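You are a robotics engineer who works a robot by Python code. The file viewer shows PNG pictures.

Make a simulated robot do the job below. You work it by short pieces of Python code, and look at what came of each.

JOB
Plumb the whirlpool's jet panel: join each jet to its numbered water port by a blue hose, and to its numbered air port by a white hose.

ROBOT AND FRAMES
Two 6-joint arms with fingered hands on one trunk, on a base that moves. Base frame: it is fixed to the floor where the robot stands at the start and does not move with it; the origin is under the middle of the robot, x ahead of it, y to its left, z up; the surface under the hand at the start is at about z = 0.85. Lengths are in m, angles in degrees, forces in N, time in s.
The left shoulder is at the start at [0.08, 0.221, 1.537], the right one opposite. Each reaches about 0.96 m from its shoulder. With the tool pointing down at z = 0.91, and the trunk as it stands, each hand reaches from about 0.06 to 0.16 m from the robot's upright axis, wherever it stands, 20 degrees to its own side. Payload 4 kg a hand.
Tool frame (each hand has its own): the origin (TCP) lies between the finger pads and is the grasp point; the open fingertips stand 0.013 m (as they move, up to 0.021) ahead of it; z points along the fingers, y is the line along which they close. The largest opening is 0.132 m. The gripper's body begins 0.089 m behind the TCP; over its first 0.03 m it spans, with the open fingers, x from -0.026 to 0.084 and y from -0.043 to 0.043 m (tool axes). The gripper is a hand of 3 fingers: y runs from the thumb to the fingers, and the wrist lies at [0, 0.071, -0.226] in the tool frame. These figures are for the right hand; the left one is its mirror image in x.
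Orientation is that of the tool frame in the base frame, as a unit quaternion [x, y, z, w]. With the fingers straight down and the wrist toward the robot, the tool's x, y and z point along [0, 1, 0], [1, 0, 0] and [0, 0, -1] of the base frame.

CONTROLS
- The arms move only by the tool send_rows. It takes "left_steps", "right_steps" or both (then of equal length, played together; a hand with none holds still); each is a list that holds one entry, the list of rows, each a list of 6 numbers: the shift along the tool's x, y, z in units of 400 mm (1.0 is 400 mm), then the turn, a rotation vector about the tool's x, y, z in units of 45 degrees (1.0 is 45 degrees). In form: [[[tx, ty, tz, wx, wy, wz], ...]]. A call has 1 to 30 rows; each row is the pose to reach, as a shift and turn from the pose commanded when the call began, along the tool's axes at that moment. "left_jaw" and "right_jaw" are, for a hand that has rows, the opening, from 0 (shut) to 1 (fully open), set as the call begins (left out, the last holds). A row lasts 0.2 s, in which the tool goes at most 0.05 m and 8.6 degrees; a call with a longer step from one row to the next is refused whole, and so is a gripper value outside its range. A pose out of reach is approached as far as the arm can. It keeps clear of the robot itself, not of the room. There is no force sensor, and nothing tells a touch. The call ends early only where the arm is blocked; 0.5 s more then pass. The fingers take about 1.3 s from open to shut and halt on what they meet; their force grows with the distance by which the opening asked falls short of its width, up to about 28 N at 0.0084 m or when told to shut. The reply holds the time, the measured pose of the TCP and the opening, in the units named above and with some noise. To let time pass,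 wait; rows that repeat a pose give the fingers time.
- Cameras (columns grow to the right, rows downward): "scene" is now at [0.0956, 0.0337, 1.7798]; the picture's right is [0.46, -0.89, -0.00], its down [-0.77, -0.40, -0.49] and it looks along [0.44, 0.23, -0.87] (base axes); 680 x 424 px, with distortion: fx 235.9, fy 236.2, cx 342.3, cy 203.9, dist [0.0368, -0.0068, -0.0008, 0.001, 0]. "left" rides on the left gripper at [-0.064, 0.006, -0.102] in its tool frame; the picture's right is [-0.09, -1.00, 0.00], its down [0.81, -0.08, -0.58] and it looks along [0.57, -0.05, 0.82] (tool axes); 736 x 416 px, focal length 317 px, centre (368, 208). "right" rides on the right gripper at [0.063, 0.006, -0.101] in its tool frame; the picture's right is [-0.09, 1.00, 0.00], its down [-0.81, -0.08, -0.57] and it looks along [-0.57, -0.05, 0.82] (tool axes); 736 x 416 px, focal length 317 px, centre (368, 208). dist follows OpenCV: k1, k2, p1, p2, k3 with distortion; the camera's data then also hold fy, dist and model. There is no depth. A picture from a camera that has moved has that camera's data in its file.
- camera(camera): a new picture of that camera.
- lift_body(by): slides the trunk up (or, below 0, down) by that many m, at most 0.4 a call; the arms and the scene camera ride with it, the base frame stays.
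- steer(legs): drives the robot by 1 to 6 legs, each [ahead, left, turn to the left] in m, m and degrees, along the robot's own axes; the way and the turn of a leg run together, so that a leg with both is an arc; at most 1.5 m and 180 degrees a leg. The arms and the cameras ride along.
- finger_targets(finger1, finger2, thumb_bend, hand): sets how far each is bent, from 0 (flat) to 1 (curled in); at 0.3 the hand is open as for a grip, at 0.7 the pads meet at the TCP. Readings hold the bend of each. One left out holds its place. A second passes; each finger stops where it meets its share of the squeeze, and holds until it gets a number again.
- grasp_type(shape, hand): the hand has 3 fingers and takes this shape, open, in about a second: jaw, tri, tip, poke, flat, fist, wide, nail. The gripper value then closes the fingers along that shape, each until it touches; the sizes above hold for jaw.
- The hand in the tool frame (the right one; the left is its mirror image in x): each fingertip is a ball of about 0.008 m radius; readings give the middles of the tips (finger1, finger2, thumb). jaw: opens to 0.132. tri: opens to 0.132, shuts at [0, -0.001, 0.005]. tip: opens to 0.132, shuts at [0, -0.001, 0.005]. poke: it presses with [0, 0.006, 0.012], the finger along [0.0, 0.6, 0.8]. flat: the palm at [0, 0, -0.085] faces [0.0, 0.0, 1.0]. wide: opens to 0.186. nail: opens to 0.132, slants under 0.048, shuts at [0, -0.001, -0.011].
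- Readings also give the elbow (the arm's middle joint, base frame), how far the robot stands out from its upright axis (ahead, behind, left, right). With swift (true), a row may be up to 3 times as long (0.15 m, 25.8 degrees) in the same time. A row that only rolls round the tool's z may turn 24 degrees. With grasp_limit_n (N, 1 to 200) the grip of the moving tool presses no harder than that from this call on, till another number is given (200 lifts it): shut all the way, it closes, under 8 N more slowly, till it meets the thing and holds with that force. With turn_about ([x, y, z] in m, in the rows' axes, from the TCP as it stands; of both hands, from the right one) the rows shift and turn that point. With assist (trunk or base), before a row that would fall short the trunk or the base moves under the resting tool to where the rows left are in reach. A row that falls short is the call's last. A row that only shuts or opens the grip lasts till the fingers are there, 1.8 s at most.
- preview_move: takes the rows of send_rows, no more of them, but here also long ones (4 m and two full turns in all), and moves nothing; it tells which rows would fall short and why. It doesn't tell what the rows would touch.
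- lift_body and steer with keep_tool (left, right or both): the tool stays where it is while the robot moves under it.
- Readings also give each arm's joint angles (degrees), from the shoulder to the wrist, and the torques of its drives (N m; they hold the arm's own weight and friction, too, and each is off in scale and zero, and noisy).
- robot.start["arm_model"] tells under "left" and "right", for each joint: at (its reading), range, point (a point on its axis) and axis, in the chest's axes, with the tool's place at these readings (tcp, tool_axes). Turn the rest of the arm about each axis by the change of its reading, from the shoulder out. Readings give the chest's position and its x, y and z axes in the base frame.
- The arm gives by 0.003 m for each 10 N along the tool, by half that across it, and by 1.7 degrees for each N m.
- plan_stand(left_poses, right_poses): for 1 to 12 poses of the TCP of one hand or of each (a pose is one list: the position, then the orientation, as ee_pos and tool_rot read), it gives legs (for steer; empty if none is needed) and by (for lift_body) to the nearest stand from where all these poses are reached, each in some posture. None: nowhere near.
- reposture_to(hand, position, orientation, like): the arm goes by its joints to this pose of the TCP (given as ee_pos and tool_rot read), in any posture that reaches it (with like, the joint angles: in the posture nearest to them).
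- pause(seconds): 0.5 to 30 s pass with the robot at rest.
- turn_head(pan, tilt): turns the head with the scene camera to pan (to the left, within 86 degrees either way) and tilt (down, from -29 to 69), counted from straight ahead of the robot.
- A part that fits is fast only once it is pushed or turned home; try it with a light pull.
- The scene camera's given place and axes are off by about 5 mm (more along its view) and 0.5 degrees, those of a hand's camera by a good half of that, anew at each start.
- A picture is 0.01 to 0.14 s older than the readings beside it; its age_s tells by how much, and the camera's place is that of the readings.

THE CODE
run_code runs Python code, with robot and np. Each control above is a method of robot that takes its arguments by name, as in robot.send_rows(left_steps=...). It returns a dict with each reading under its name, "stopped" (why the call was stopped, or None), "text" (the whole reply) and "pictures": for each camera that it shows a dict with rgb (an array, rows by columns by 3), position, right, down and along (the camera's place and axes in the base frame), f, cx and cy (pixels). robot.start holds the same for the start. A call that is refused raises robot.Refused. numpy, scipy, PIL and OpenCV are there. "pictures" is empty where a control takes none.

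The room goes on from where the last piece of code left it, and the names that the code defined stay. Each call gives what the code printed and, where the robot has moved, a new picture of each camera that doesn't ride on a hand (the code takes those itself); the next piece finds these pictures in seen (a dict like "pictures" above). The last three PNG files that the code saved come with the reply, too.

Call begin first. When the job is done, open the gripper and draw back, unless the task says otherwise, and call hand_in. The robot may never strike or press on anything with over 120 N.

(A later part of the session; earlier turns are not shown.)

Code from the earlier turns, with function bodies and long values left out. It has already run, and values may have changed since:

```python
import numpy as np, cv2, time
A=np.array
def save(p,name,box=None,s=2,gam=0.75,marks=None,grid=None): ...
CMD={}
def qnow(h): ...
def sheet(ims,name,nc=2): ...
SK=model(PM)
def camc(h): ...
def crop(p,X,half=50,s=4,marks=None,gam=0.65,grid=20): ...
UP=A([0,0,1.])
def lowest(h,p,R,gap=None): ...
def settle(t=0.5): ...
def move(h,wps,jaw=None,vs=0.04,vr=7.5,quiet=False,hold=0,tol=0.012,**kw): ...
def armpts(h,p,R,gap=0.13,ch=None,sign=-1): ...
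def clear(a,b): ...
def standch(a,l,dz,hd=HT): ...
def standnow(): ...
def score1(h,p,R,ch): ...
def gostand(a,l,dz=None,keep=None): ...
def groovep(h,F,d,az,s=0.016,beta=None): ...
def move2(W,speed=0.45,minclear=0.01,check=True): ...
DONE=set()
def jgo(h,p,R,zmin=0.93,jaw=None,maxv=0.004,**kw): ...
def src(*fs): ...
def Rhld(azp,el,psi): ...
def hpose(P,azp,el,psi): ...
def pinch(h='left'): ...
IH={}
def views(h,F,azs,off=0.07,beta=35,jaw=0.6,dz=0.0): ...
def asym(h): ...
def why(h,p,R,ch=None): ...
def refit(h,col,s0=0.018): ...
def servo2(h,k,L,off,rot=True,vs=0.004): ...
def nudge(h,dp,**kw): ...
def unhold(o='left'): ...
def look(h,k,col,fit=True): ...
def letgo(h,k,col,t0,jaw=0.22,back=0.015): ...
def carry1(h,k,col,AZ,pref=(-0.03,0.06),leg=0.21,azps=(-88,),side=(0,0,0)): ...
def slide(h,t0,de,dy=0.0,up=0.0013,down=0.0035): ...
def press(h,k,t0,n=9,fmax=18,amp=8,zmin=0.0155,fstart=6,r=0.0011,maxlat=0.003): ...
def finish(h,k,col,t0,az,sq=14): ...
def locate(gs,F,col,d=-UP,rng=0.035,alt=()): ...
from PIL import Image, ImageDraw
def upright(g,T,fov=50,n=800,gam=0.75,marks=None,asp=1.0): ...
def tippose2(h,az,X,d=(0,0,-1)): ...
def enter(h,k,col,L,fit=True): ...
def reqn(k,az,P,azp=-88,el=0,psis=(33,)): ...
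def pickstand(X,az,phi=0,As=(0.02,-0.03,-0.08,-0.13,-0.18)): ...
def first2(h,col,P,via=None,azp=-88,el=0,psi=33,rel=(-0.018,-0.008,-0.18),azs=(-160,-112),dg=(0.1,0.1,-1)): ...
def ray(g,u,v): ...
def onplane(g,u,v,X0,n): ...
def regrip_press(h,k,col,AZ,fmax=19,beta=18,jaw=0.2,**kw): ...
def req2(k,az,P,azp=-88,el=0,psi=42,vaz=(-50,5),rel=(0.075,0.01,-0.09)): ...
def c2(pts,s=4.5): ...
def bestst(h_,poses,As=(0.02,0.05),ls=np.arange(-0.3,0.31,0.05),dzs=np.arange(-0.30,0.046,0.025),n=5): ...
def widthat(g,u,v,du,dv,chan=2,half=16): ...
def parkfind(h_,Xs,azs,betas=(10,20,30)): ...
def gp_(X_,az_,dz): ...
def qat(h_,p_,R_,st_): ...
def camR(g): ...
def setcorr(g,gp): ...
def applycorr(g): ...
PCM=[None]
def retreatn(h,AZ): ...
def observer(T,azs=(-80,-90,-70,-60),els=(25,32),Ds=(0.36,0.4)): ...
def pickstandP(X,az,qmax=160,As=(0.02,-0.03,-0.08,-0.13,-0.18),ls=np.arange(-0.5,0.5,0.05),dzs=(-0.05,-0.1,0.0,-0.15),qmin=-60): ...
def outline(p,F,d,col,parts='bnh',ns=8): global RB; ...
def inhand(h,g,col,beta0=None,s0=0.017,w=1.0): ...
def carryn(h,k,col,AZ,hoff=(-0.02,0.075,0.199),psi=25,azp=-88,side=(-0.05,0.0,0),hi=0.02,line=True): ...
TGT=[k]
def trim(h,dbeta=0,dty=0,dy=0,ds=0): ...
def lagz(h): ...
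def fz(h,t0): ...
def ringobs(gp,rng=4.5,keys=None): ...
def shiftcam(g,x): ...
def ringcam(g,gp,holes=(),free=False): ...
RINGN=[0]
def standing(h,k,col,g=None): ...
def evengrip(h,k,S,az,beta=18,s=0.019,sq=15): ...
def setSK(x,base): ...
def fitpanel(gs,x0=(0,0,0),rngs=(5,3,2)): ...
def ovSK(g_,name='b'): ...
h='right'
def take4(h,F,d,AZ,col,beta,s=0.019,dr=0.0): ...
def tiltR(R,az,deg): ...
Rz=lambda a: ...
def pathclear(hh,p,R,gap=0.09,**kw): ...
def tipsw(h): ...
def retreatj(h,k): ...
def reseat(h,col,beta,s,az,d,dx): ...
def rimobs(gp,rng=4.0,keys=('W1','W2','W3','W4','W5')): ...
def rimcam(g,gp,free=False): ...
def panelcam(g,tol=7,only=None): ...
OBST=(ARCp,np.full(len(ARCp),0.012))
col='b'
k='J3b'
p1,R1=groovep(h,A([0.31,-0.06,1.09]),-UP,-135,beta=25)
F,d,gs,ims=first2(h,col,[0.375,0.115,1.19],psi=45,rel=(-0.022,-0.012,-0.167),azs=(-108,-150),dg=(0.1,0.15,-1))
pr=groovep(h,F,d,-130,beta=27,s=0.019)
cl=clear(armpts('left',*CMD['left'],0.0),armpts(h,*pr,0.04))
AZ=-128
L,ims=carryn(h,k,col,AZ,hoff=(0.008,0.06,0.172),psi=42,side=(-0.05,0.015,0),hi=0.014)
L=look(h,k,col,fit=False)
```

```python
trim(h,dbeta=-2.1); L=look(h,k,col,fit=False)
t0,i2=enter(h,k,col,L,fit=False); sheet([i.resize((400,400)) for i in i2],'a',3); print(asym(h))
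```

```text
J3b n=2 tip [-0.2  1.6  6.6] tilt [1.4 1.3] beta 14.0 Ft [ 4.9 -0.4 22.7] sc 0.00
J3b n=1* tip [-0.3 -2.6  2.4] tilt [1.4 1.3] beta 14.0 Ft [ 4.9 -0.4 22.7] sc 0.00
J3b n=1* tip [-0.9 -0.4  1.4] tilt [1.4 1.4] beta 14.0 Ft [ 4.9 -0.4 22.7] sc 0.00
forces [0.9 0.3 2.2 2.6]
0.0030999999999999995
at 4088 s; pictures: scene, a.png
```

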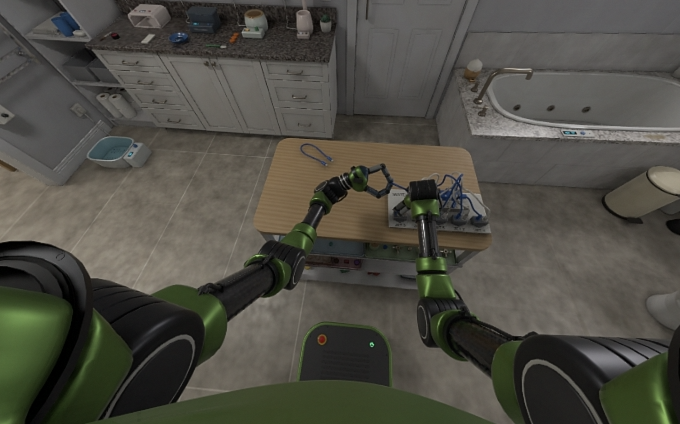

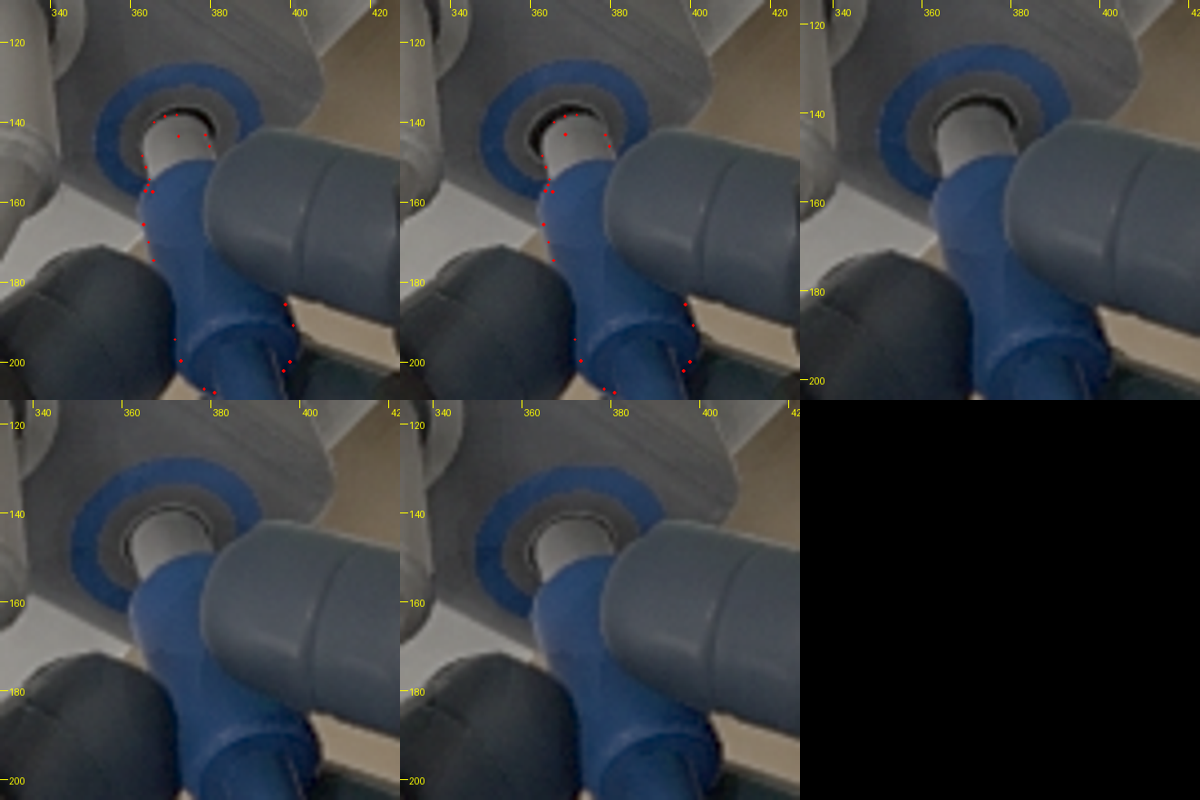

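```python
ims=press(h,k,t0,n=3,fmax=8,fstart=1,amp=5); print(asym(h))
move(h,CMD[h],jaw=0,hold=3,grasp_limit_n=15,quiet=True); settle(); print(asym(h))
ims+=press(h,k,t0,n=6,fmax=19,amp=6,zmin=0.0155); S,i2=letgo(h,k,col,t0,jaw=0.18,back=0.01); sheet([i.resize((330,330)) for i in ims[-5:]+i2+[crop(S['gp'],SK[k]+UP*0.008,30,7.3)]],'a',4); save(S['gp'],'r')
```

```text
2(-0,-1)z25 4(-2,-1)z23 6(-2,-2)z21 [[0.0121, 0.0096, 0.0048], [-0.0115, 0.0051, 0.0042], [-0.0009, -0.0089, 0.0023]]
0.004499999999999999
0.0050999999999999995
8(2,-1)z20 7(0,-1)z18 11(-2,-4)z16 9(0,-1)z14 [[0.0123, 0.0104, 0.005], [-0.0117, 0.0021, 0.0028], [0.0003, -0.0065, 0.0008]]
standing J3b n=1 r=124 gap -0.5 mm tilt [ 0.8 -0.2] off [ 0. -0.] sc 0.55
at 4114 s; pictures: scene, a.png, r.png
```

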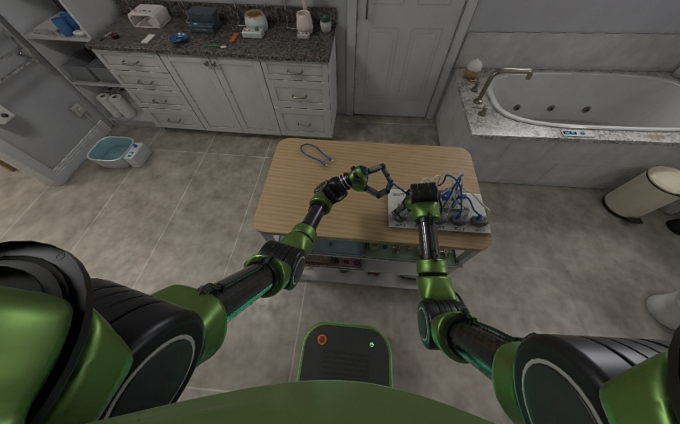

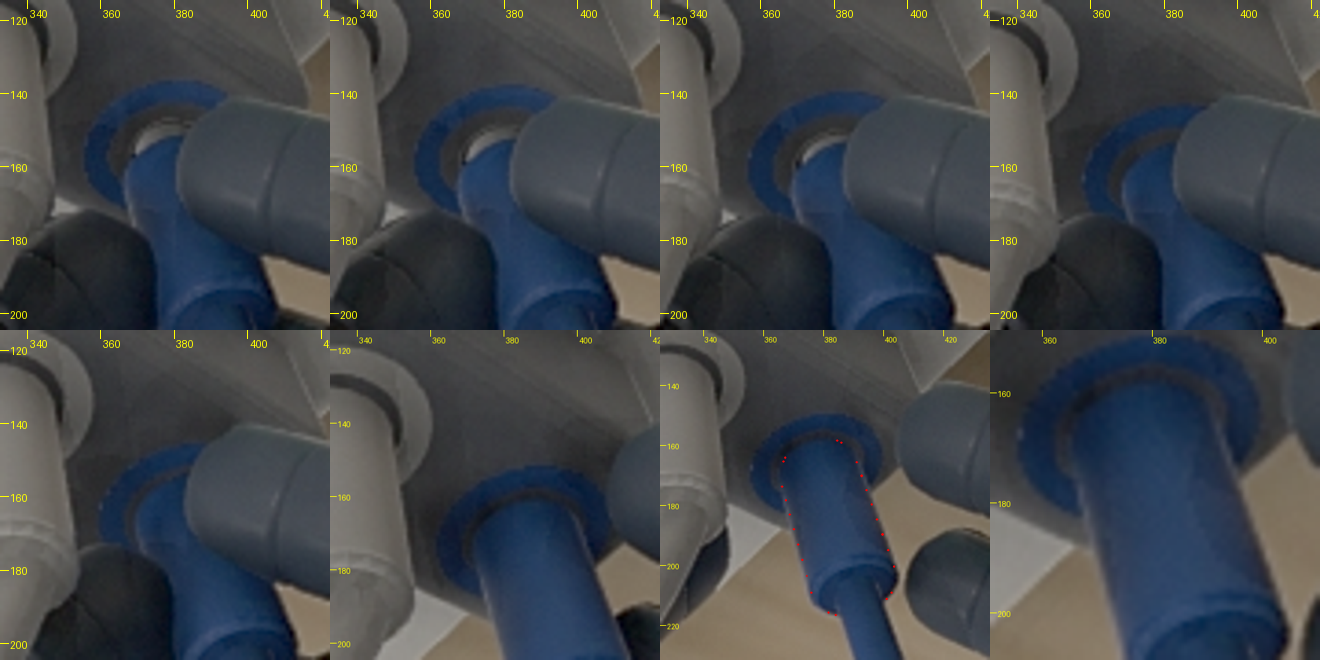

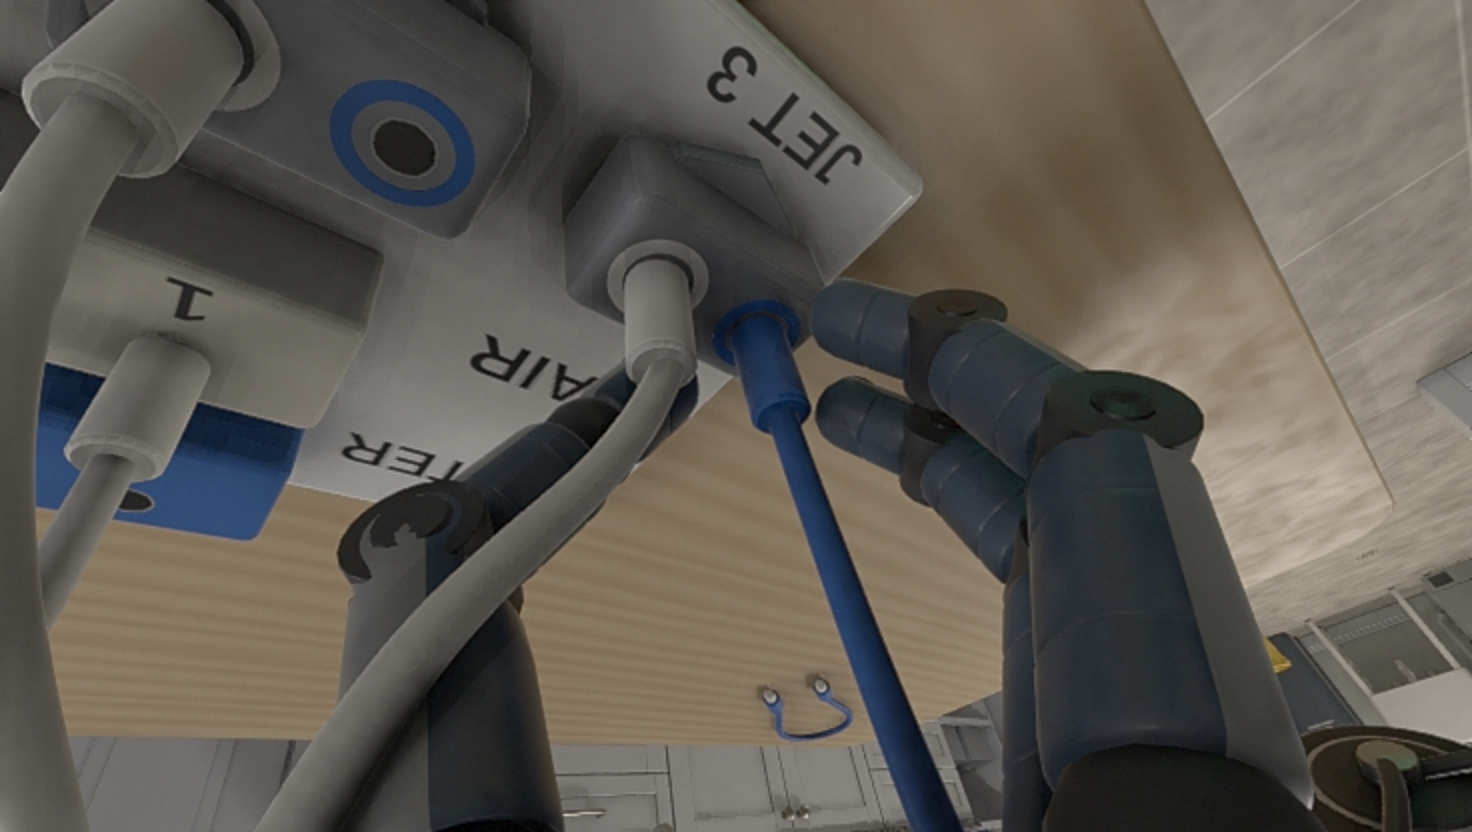

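```python
DONE.add('J3b'); p0,R0=CMD[h]; up=max(0.0,SK[k][2]+0.044-tipsw(h)[2][2]); ims=[]
move2({h:[(p0+A([0,0.002,up]),R0)]},speed=0.1); settle(0.5); ims.append(camc(h)['rgb'])
move2({h:[(p0+A([-0.035,0.007,up+0.004]),R0)]},speed=0.12); settle(0.5); ims.append(camc(h)['rgb'])
move2({h:[(p0+A([-0.075,0.005,up+0.012]),R0)]},speed=0.15); settle(0.5); ims.append(camc(h)['rgb'])
Image.fromarray(np.vstack(ims)).save('a.png')
```

```text
at 4122 s; pictures: scene, a.png
```

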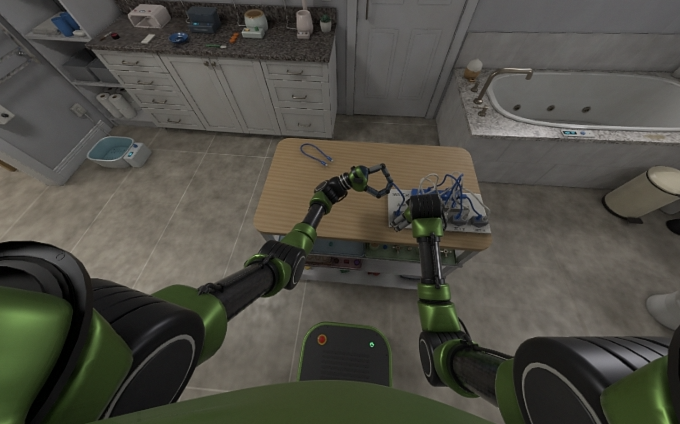

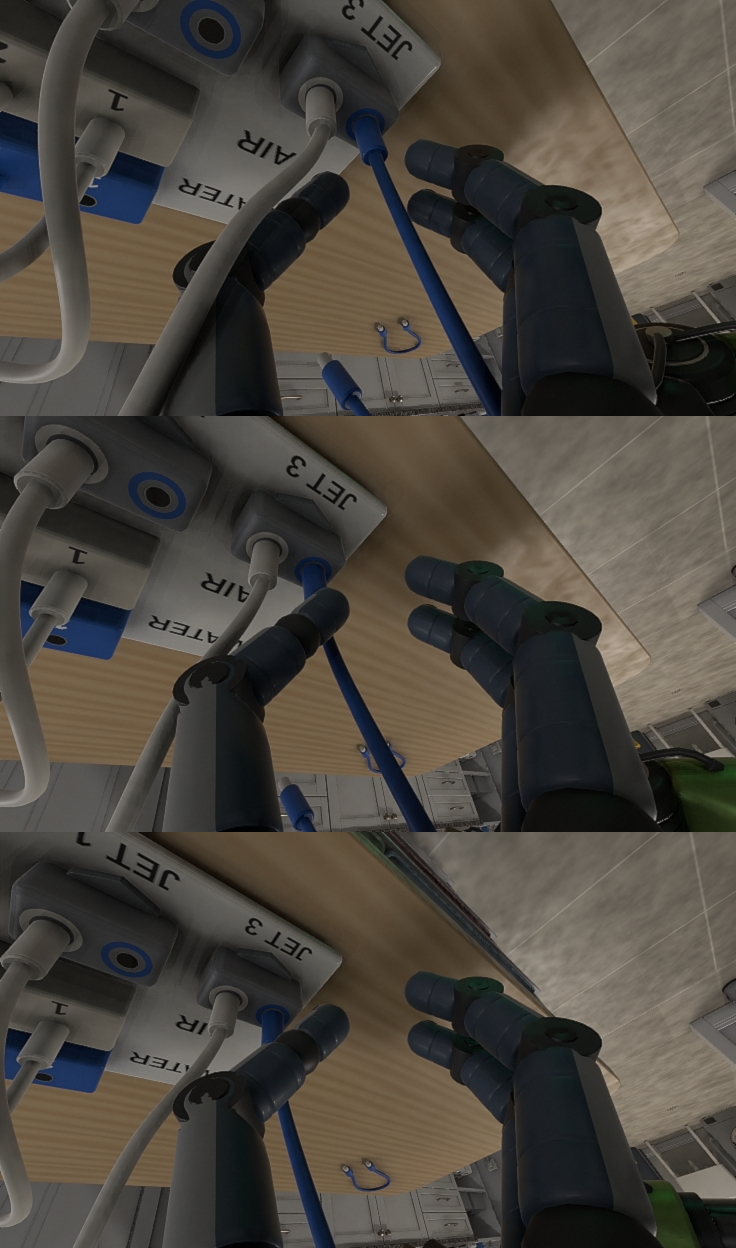

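```python
TGT[0]=None; print(pinch())
p0,R0=CMD[h]; move2({h:[(p0+A([-0.025,-0.04,0.03]),R0),(p0+A([-0.02,-0.14,0.13]),R0)],'left':[hpose([0.42,0.11,1.10],-88,0,42),hpose([0.43,0.085,1.11],-95,0,38)]},speed=0.4)
move(h,CMD[h],jaw=0.6,hold=3,quiet=True,grasp_limit_n=200)
p1,R1=parkfind('right',[(0.44,-0.25,1.16),(0.46,-0.2,1.17),(0.5,-0.2,1.17),(0.48,-0.3,1.15)],(-50,-60),betas=(10,20))
pc=pathclear(h,p1,R1,zmin=1.04); print(pc)
assert pc[-1]>0.005 and pc[0]>1
jgo(h,p1,R1,zmin=1.04); print(qnow(h).round(0))
print([why('left',*CMD['left'],standch(0,0.0,z_)) for z_ in(-0.054,0.044)])
pb=pinch(); gostand(0.0,0.0,standnow()[2],keep='left'); gostand(0.0,0.0,0.044,keep='left'); print(pinch()-pb,CMD[h][0],standnow())
if standnow()[2]<0.035: gostand(0.0,0.0,0.044,keep='left'); print(standnow())
P2=A([0.45,0.05,1.112])
move2({'left':hpose(P2,-107,0,48)},speed=0.25); settle(2.0); Fg=pinch()+A([0.088,-0.02,-0.086])
gs=views(h,Fg,[-50,-8],off=0.06,beta=28,dz=0.01)
F,d,ims=locate(gs,Fg,col,rng=0.035,alt=[(0.6,-0.1,-0.8)]); print(F-pinch())
sheet(ims,'a',3); save(gs[-1],'r')
```

```text
[0.4131 0.124  1.0796]
[(np.float64(14.285232992705744), (0.5, -0.2, 1.17), -60, 10), (np.float64(14.193773520281766), (0.48, -0.3, 1.15), -60, 10), (np.float64(13.54158300406472), (0.5, -0.2, 1.17), -60, 20)]
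(8, 3, array([  29.,   46.,   79.,   36., -101.,  147.]), np.float64(0.033))
[  29.   45.   81.   37. -101.  148.]
['  22e ', '  226 ']
stand [ 0.001  0.001 -0.053  7.1  ]
stand [0.001 0.001 0.044 7.1  ]
[-0.     -0.0019  0.0005] [ 0.7064 -0.3534  1.2855] (np.float64(0.0014558233107240042), np.float64(0.0011227548654771438), 0.04410000000000003, 7.1)
view az -50 beta 28 margin 11
view az -8 beta 28 margin 17
locate [0.5237 0.0295 1.0022] [ 0.6027 -0.082  -0.7937] [np.float64(0.66), np.float64(0.66)]
[ 0.0737 -0.0205 -0.1098]
at 4166 s; pictures: scene, a.png, r.png
```

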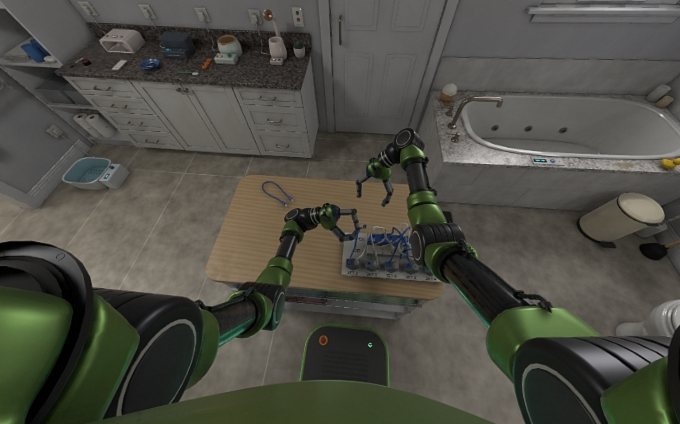

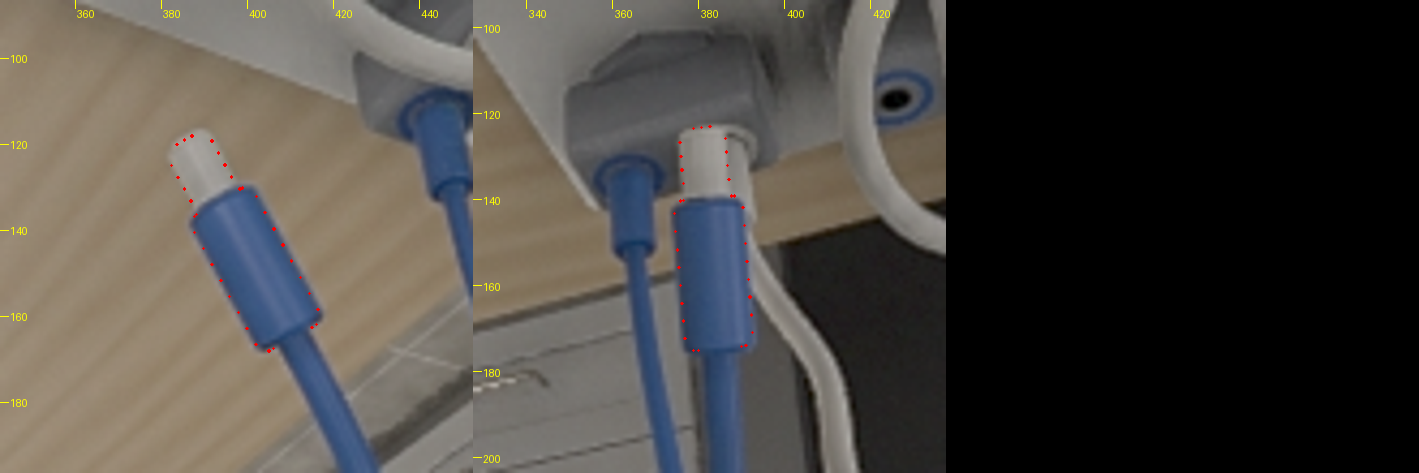

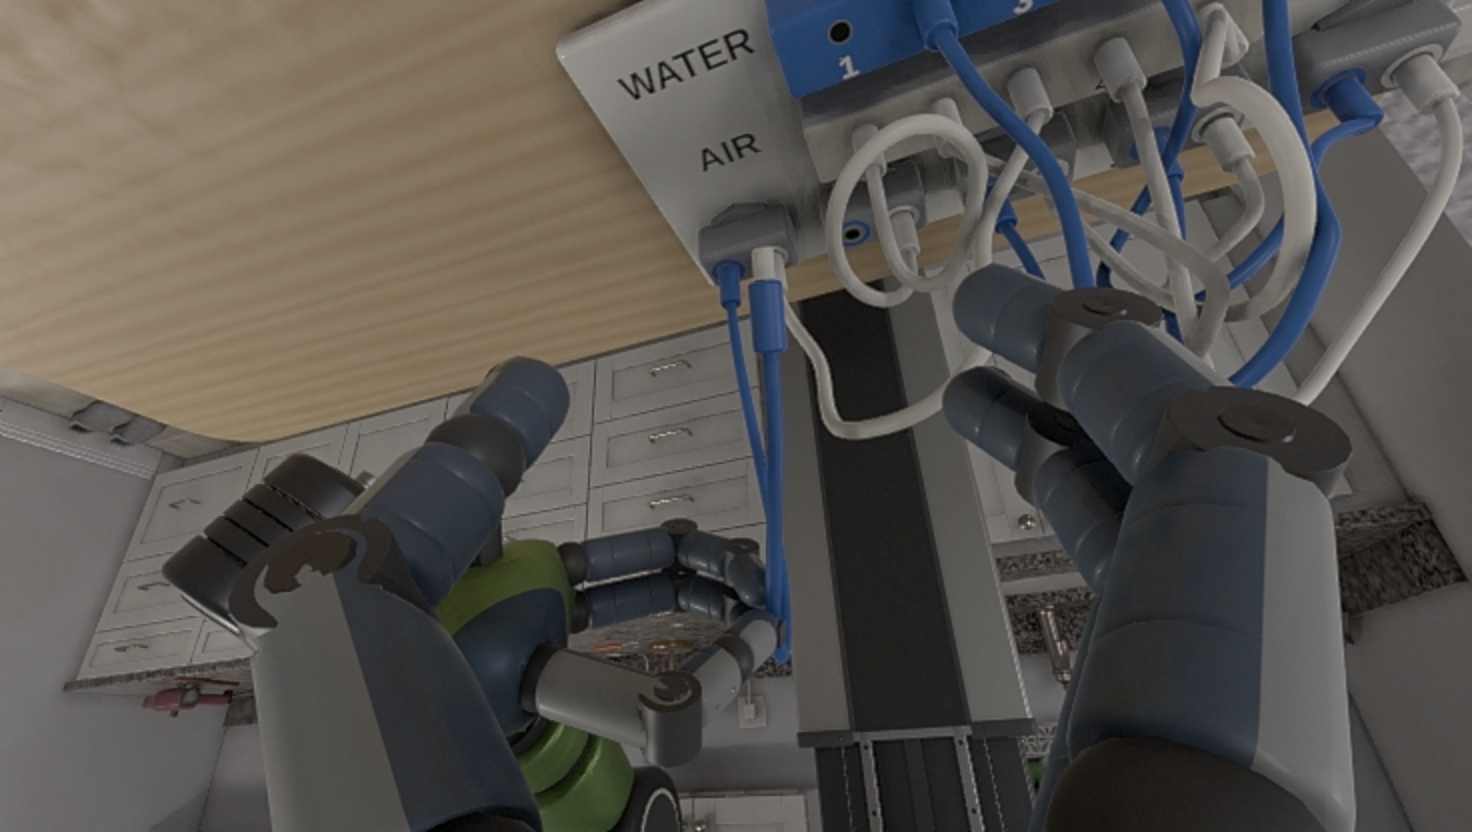

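```python
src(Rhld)
LA=armpts('left',*CMD['left'],0.0)
for a in(-25,-10,0,10):
    for b in(26,30):
        pr=groovep(h,F,d,a,beta=b,s=0.0195); print(a,b,why(h,*pr),round(clear(LA,armpts(h,*pr,0.04)),3),round(clear(OBST,armpts(h,*pr,0.04)),3),pr[1].apply([0,0,1]).round(2))
```

```text
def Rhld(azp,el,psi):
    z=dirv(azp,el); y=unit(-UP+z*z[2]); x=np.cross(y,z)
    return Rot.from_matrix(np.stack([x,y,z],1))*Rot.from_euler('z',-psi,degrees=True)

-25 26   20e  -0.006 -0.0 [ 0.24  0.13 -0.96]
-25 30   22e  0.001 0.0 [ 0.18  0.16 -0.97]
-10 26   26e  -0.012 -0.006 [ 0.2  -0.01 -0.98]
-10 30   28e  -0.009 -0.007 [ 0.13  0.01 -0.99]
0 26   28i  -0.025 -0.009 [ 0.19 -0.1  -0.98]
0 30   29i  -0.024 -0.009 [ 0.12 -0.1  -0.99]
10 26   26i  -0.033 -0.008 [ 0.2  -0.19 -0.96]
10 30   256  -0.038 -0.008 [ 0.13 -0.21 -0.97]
at 4166 s; pictures: none, as the robot has not moved
```

```python
res=[]
for azp in(-97,-88,-80):
    Rr=Rz(azp+107); Pn=A([0.475,0.085,1.105]); Fn=Pn+Rr.apply(F-pinch()); dn=Rr.apply(d); pl=hpose(Pn,azp,0,48); LA=armpts('left',*pl,0.0)
    for a in(-40,-30,-20,-10):
        pr=groovep(h,Fn,dn,a,beta=29,s=0.0195); print(azp,why('left',*pl),a,why(h,*pr),round(clear(LA,armpts(h,*pr,0.04)),3),round(clear(OBST,armpts(h,*pr,0.04)),3))
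```

```text
-97   276  -40   22e  0.011 -0.007
-97   276  -30   25e  0.006 -0.001
-97   276  -20   28e  0.002 -0.001
-97   276  -10   31i  -0.002 0.005
-88   28e  -40   23e  0.013 0.001
-88   28e  -30   25e  0.011 0.004
-88   28e  -20   28e  0.006 0.004
-88   28e  -10   31e  0.001 0.008
-80   23e  -40   24e  0.014 0.008
-80   23e  -30   26e  0.013 0.011
-80   23e  -20   29e  0.01 0.01
-80   23e  -10   31e  0.005 0.012
at 4166 s; pictures: none, as the robot has not moved
```

```python
Rr=Rz(-82+107); Pn=A([0.475,0.085,1.105]); Fg=Pn+Rr.apply(F-pinch()); dg=Rr.apply(d)
nudge(h,[0.03,0,0.01],vs=0.012,quiet=True)
move2({'left':hpose(Pn,-82,0,48)},speed=0.25); settle(2.0)
gs=views(h,Fg,[-5,-48],off=0.06,beta=24,dz=0.01)
F,d,ims=locate(gs,Fg,col,d=dg,rng=0.025,alt=[(0,0,-1)]); print(F-pinch()); LA=armpts('left',*CMD['left'],0.0)
for a in(-30,-20,-10):
    pr=groovep(h,F,d,a,beta=28,s=0.0195); print(a,why(h,*pr),round(clear(LA,armpts(h,*pr,0.04)),3),round(clear(OBST,armpts(h,*pr,0.04)),3))
sheet(ims,'a',3); save(gs[-1],'r')
```

```text
view az -5 beta 24 margin 8
view az -48 beta 24 margin 11
locate [0.5541 0.098  0.9983] [ 0.5516  0.1913 -0.8119] [np.float64(0.67), np.float64(0.65)]
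[ 0.0791  0.013  -0.1067]
-30   27e  0.018 0.01
-20   30e  0.014 0.011
-10   32e  0.01 0.014
at 4178 s; pictures: scene, a.png, r.png
```

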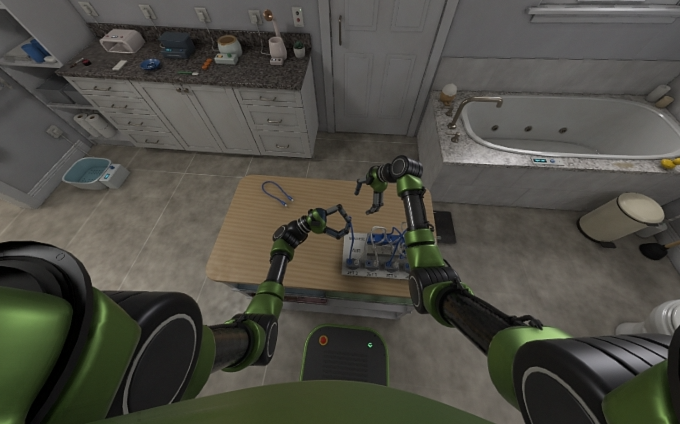

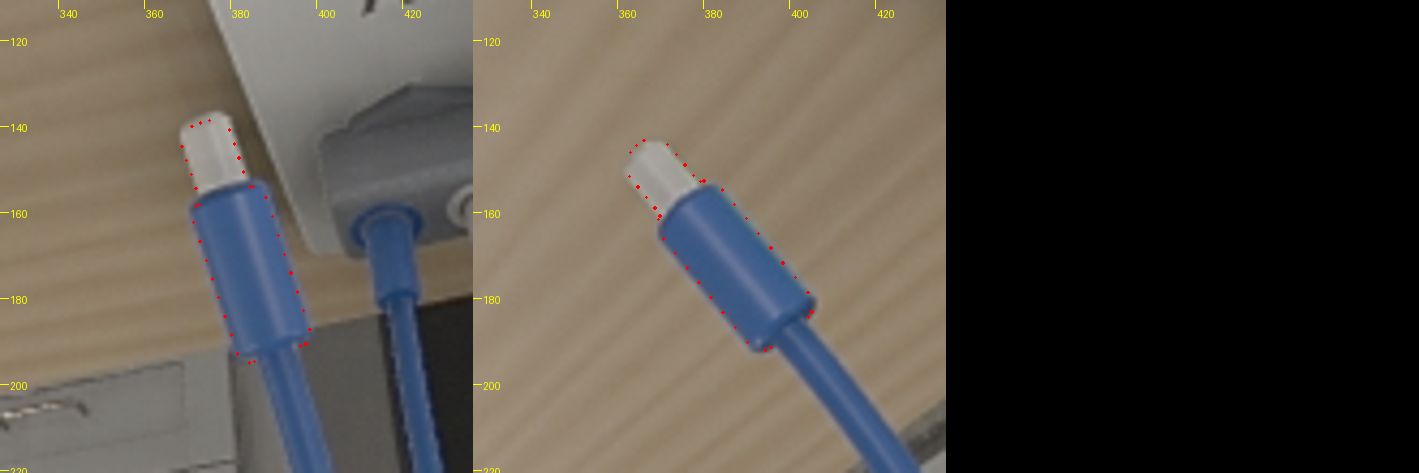

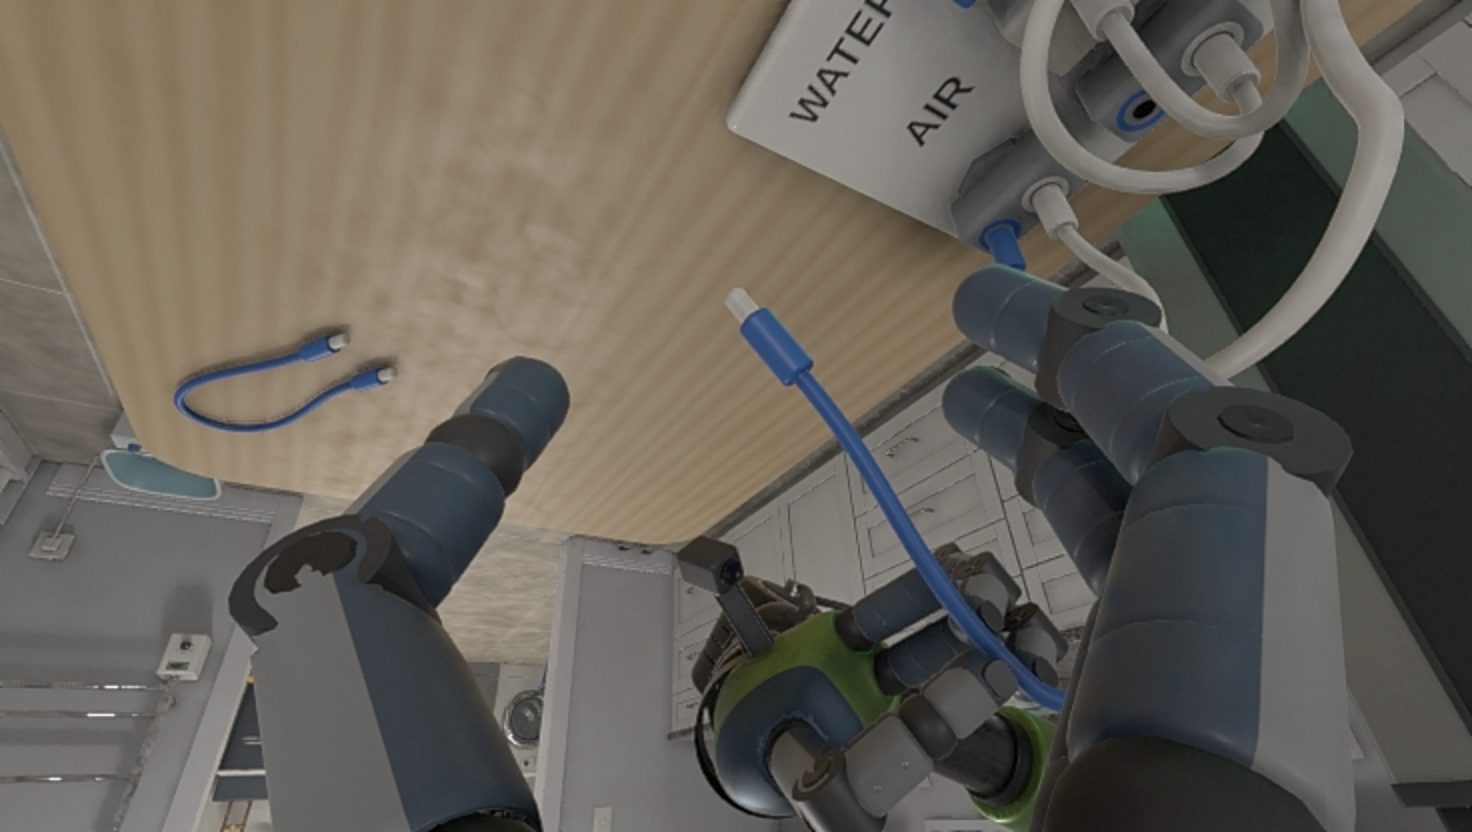

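```python
ims=take4(h,F,d,-10,col,28,s=0.0195,dr=-0.0008); sheet([i.resize((440,440)) for i in ims],'a',3); print(asym(h),IH[h])
```

```text
take: shift [ 0.4 -0.1  0.7] depth diff -1.9 sc 0.63
seat: s 18.8 y -3.8 beta 30 sc 0.54
[[0.0125, 0.007, 0.0046], [-0.0115, 0.0098, 0.0064], [0.0, -0.0139, 0.0036]] asym -2.8
inhand Ft [ 8.6 -0.7 21.5] beta 26.7 s 19.1 sc 0.50
-0.0027999999999999995 (array([ 0.0086, -0.0007,  0.0215]), array([ 0.4496, -0.0187,  0.8931]))
at 4191 s; pictures: scene, a.png
```

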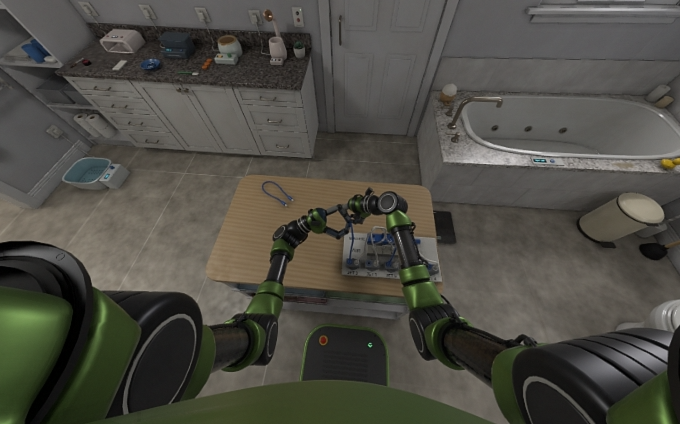

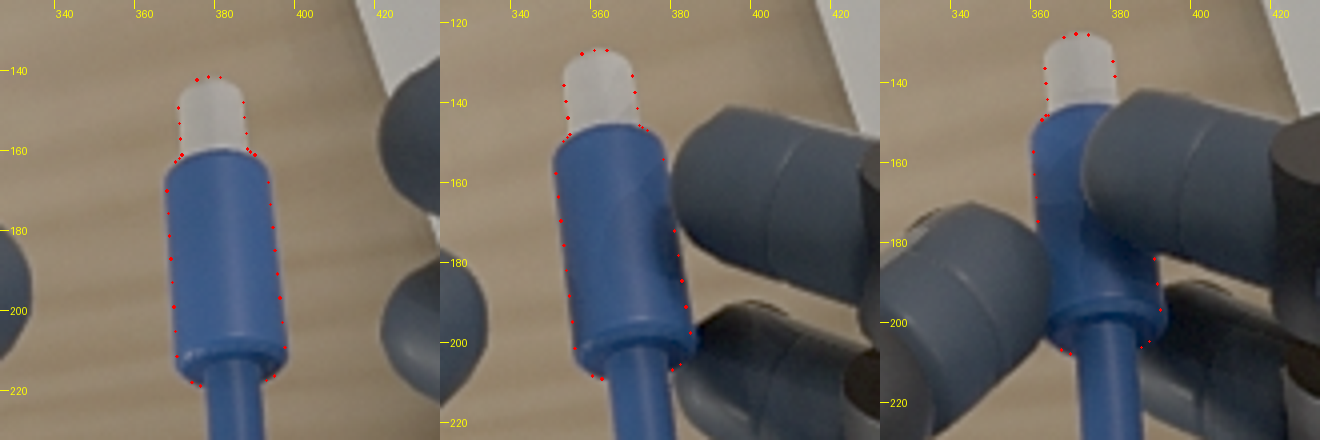

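```python
im=unhold(); i2=refit(h,col); print('asym',asym(h))
T=A([0.52,-0.03,0.97]); gl=observer(T,azs=(-90,-80,-100,-70),Ds=(0.44,0.48))
k='W3'; TGT[0]=k; AZ=5; print(SK[k])
WP=[(-10,(0.575,0.07,1.01),(0.35,0.1,-1)),(-10,(0.585,0.0,1.02),(0.15,0,-1)),(-8,(0.595,-0.06,0.99),(0.1,0,-1)),(-3,(0.595,-0.085,0.95),(0.1,0,-1)),(0,(0.58,-0.088,0.918),(0.05,0,-1)),(AZ,SK[k]+UP*0.013,(0,0,-1))]
print([why(h,*tippose2(h,*w_)) for w_ in WP]); U=[upright(gl,T,45,600)]
move2({h:[tippose2(h,*w_) for w_ in WP[:2]]},speed=0.25); settle(0.5); U.append(upright(camc('left'),T,45,600))
U.append(refit(h,col).resize((600,600))); print(asym(h)); sheet(U,'a',3); save(camc(h),'r'); print([why(h,*tippose2(h,*w_)) for w_ in WP])
```

```text
inhand Ft [ 8.8 -1.  20.9] beta 27.6 s 18.7 sc 0.49
asym -0.0027999999999999995
[(-90, 25, 0.48, -135, 28, np.float64(0.143)), (-90, 25, 0.44, -135, 25, np.float64(0.104))]
[ 0.5481 -0.0872  0.8966]
['  326 ', '  206 ', '  186 ', '  15r ', '   3r ', '   4r ']
inhand Ft [ 9.9 -0.  20.7] beta 30.7 s 19.1 sc 0.48
-0.001
['  316 ', '  206 ', '  186 ', '   9r ', '  --- ', '  -1r ']
at 4210 s; pictures: scene, a.png, r.png
```

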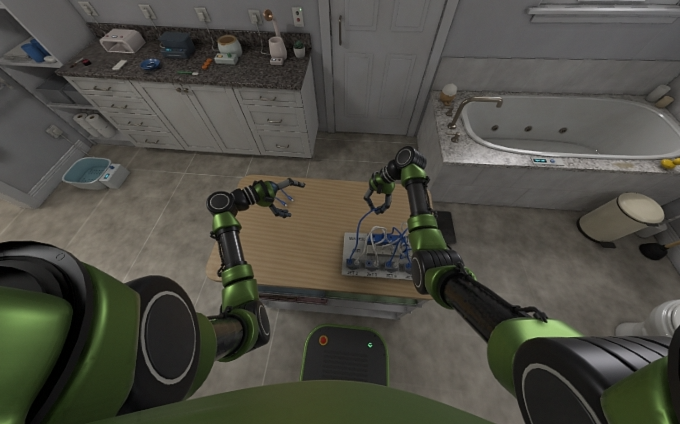

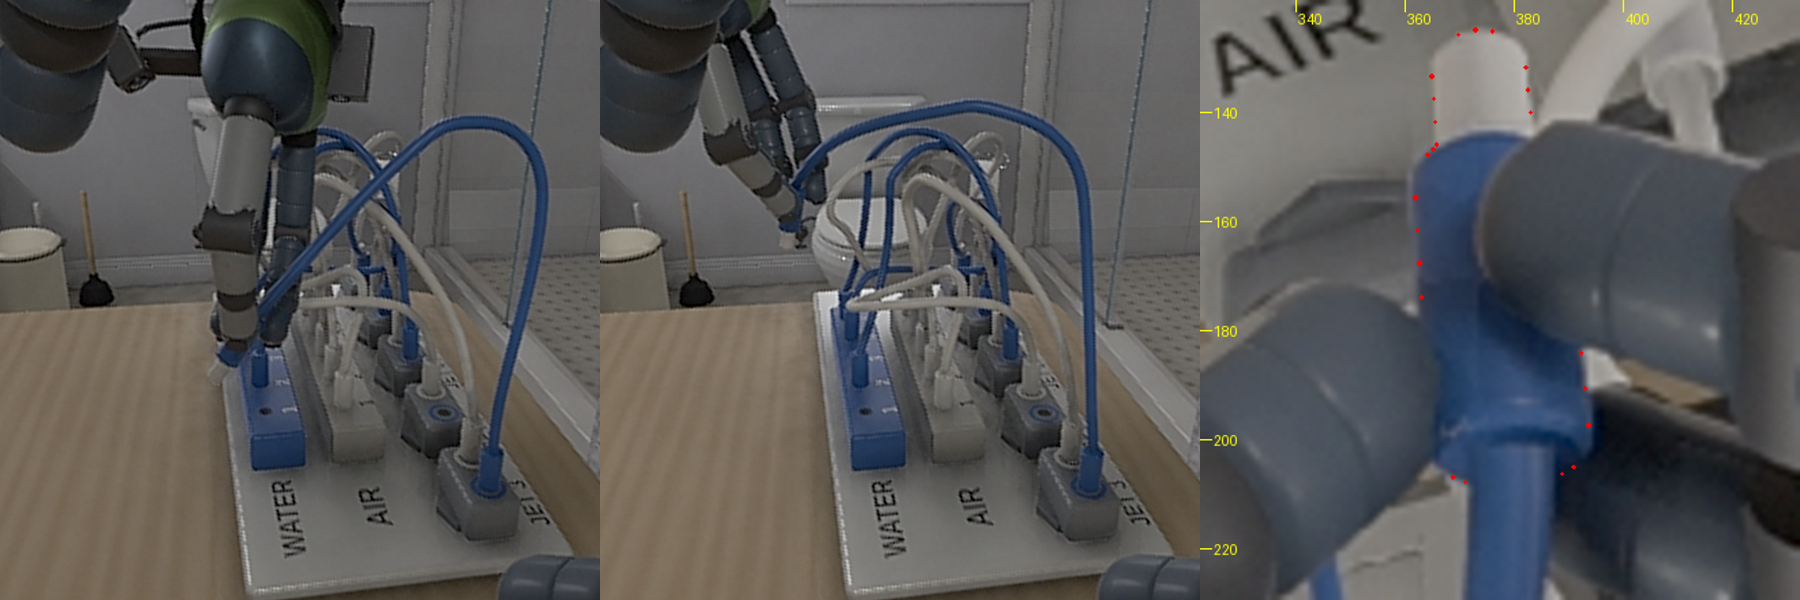

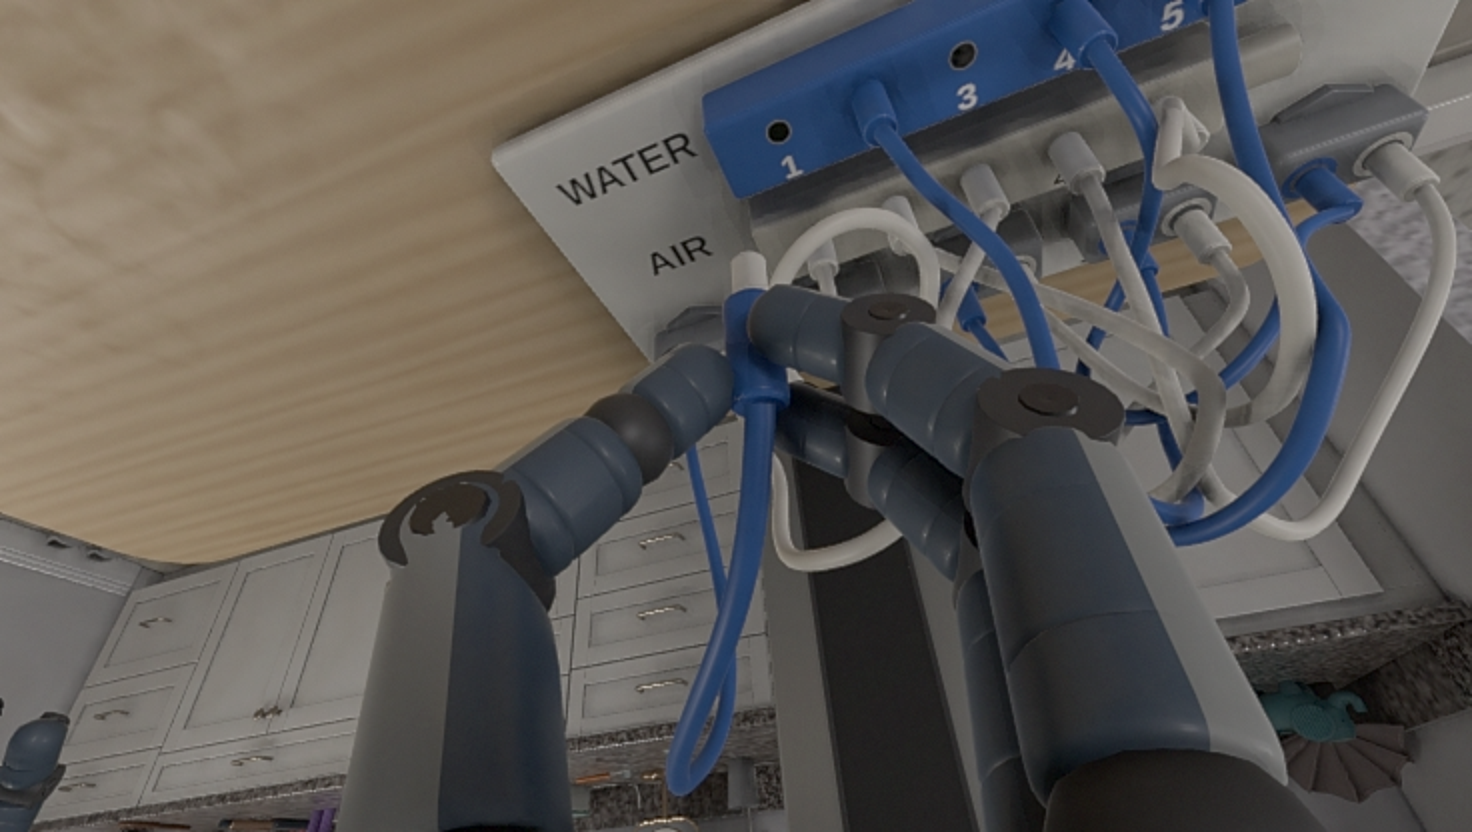

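```python
AZ=0
WP=[(-10,(0.595,-0.06,0.99),(0.2,0,-1)),(-5,(0.595,-0.085,0.95),(0.2,0,-1)),(-3,(0.58,-0.088,0.918),(0.1,0,-1)),(AZ,SK[k]+UP*0.013,(0,0,-1)),(AZ,SK[k]-UP*0.01,(-0.1,0,-1))]
for dz in(0.02,0.0,-0.02,-0.04): print(dz,why(h,*CMD[h],standch(0.015,0,dz)),[why(h,*tippose2(h,*w_),standch(0.015,0,dz)) for w_ in WP])
print(lowest('left',*CMD['left']))
```

```text
0.02   166  ['  166 ', '  166 ', '  176 ', '  146 ', '  --- ']
0.0   146  ['  146 ', '  146 ', '  146 ', '  116 ', '   0r ']
-0.02   126  ['  116 ', '  116 ', '  126 ', '   86 ', '   7r ']
-0.04   106  ['   96 ', '   96 ', '   96 ', '   66 ', '   96 ']
1.0580976035562033
at 4210 s; pictures: none, as the robot has not moved
```

```python
AZ=-3
WP=[(-10,(0.595,-0.06,0.99),(0.2,0,-1)),(-6,(0.595,-0.085,0.95),(0.2,0,-1)),(-3,(0.58,-0.088,0.918),(0.1,0,-1)),(AZ,SK[k]+UP*0.013,(0,0,-1)),(AZ,SK[k]-UP*0.01,(-0.06,0,-1))]
best=None
for l_ in(0,-0.04,-0.08,-0.12):
  for dz in(0.02,0.0,-0.02):
    ch=standch(0.018,l_,dz); m=min([score1(h,*CMD[h],ch)]+[score1(h,*tippose2(h,*w_),ch) for w_ in WP])
    if best is None or m>best[0]+0.5: best=(m,l_,dz)
print(best,CMD['left'][0])
# the left hand would ride toward the panel with the base, so keep both tools still
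print(why('left',*CMD['left'],standch(0.018,best[1],best[2])))
```

```text
(np.float64(16.06304356882272), -0.08, -0.02) [0.5225 0.3002 1.1118]
  246
at 4210 s; pictures: none, as the robot has not moved
```

```python
move2({'left':(CMD['left'][0]+A([-0.01,0.075,0.03]),CMD['left'][1])},speed=0.5)
pb=CMD[h][0].copy(); gostand(0.016,-0.075,standnow()[2],keep='right'); gostand(0.016,-0.075,-0.015,keep='right'); print(CMD[h][0]-pb,CMD['left'][0],asym(h))
U=[refit(h,col).resize((600,600))]; print([why(h,*tippose2(h,*w_)) for w_ in WP])
move2({h:[tippose2(h,*w_) for w_ in WP[:3]]},speed=0.2); settle(0.5); U.append(upright(camc('left'),T,45,600))
U.append(refit(h,col).resize((600,600))); print(asym(h)); sheet(U,'a',3); save(camc(h),'r')
```

```text
stand [ 0.014 -0.074  0.044  7.7  ]
stand [ 0.014 -0.074 -0.012  7.7  ]
[-0.0013  0.0012  0.0002] [0.5351 0.3039 1.0819] -0.0005000000000000004
inhand Ft [12.  -0.  20.7] beta 35.8 s 20.2 sc 0.47
['  176 ', '  176 ', '  176 ', '  166 ', '   1r ']
inhand Ft [13.  -1.5 19.9] beta 39.7 s 20.2 sc 0.56
-0.0014000000000000002
at 4227 s; pictures: scene, a.png, r.png
```

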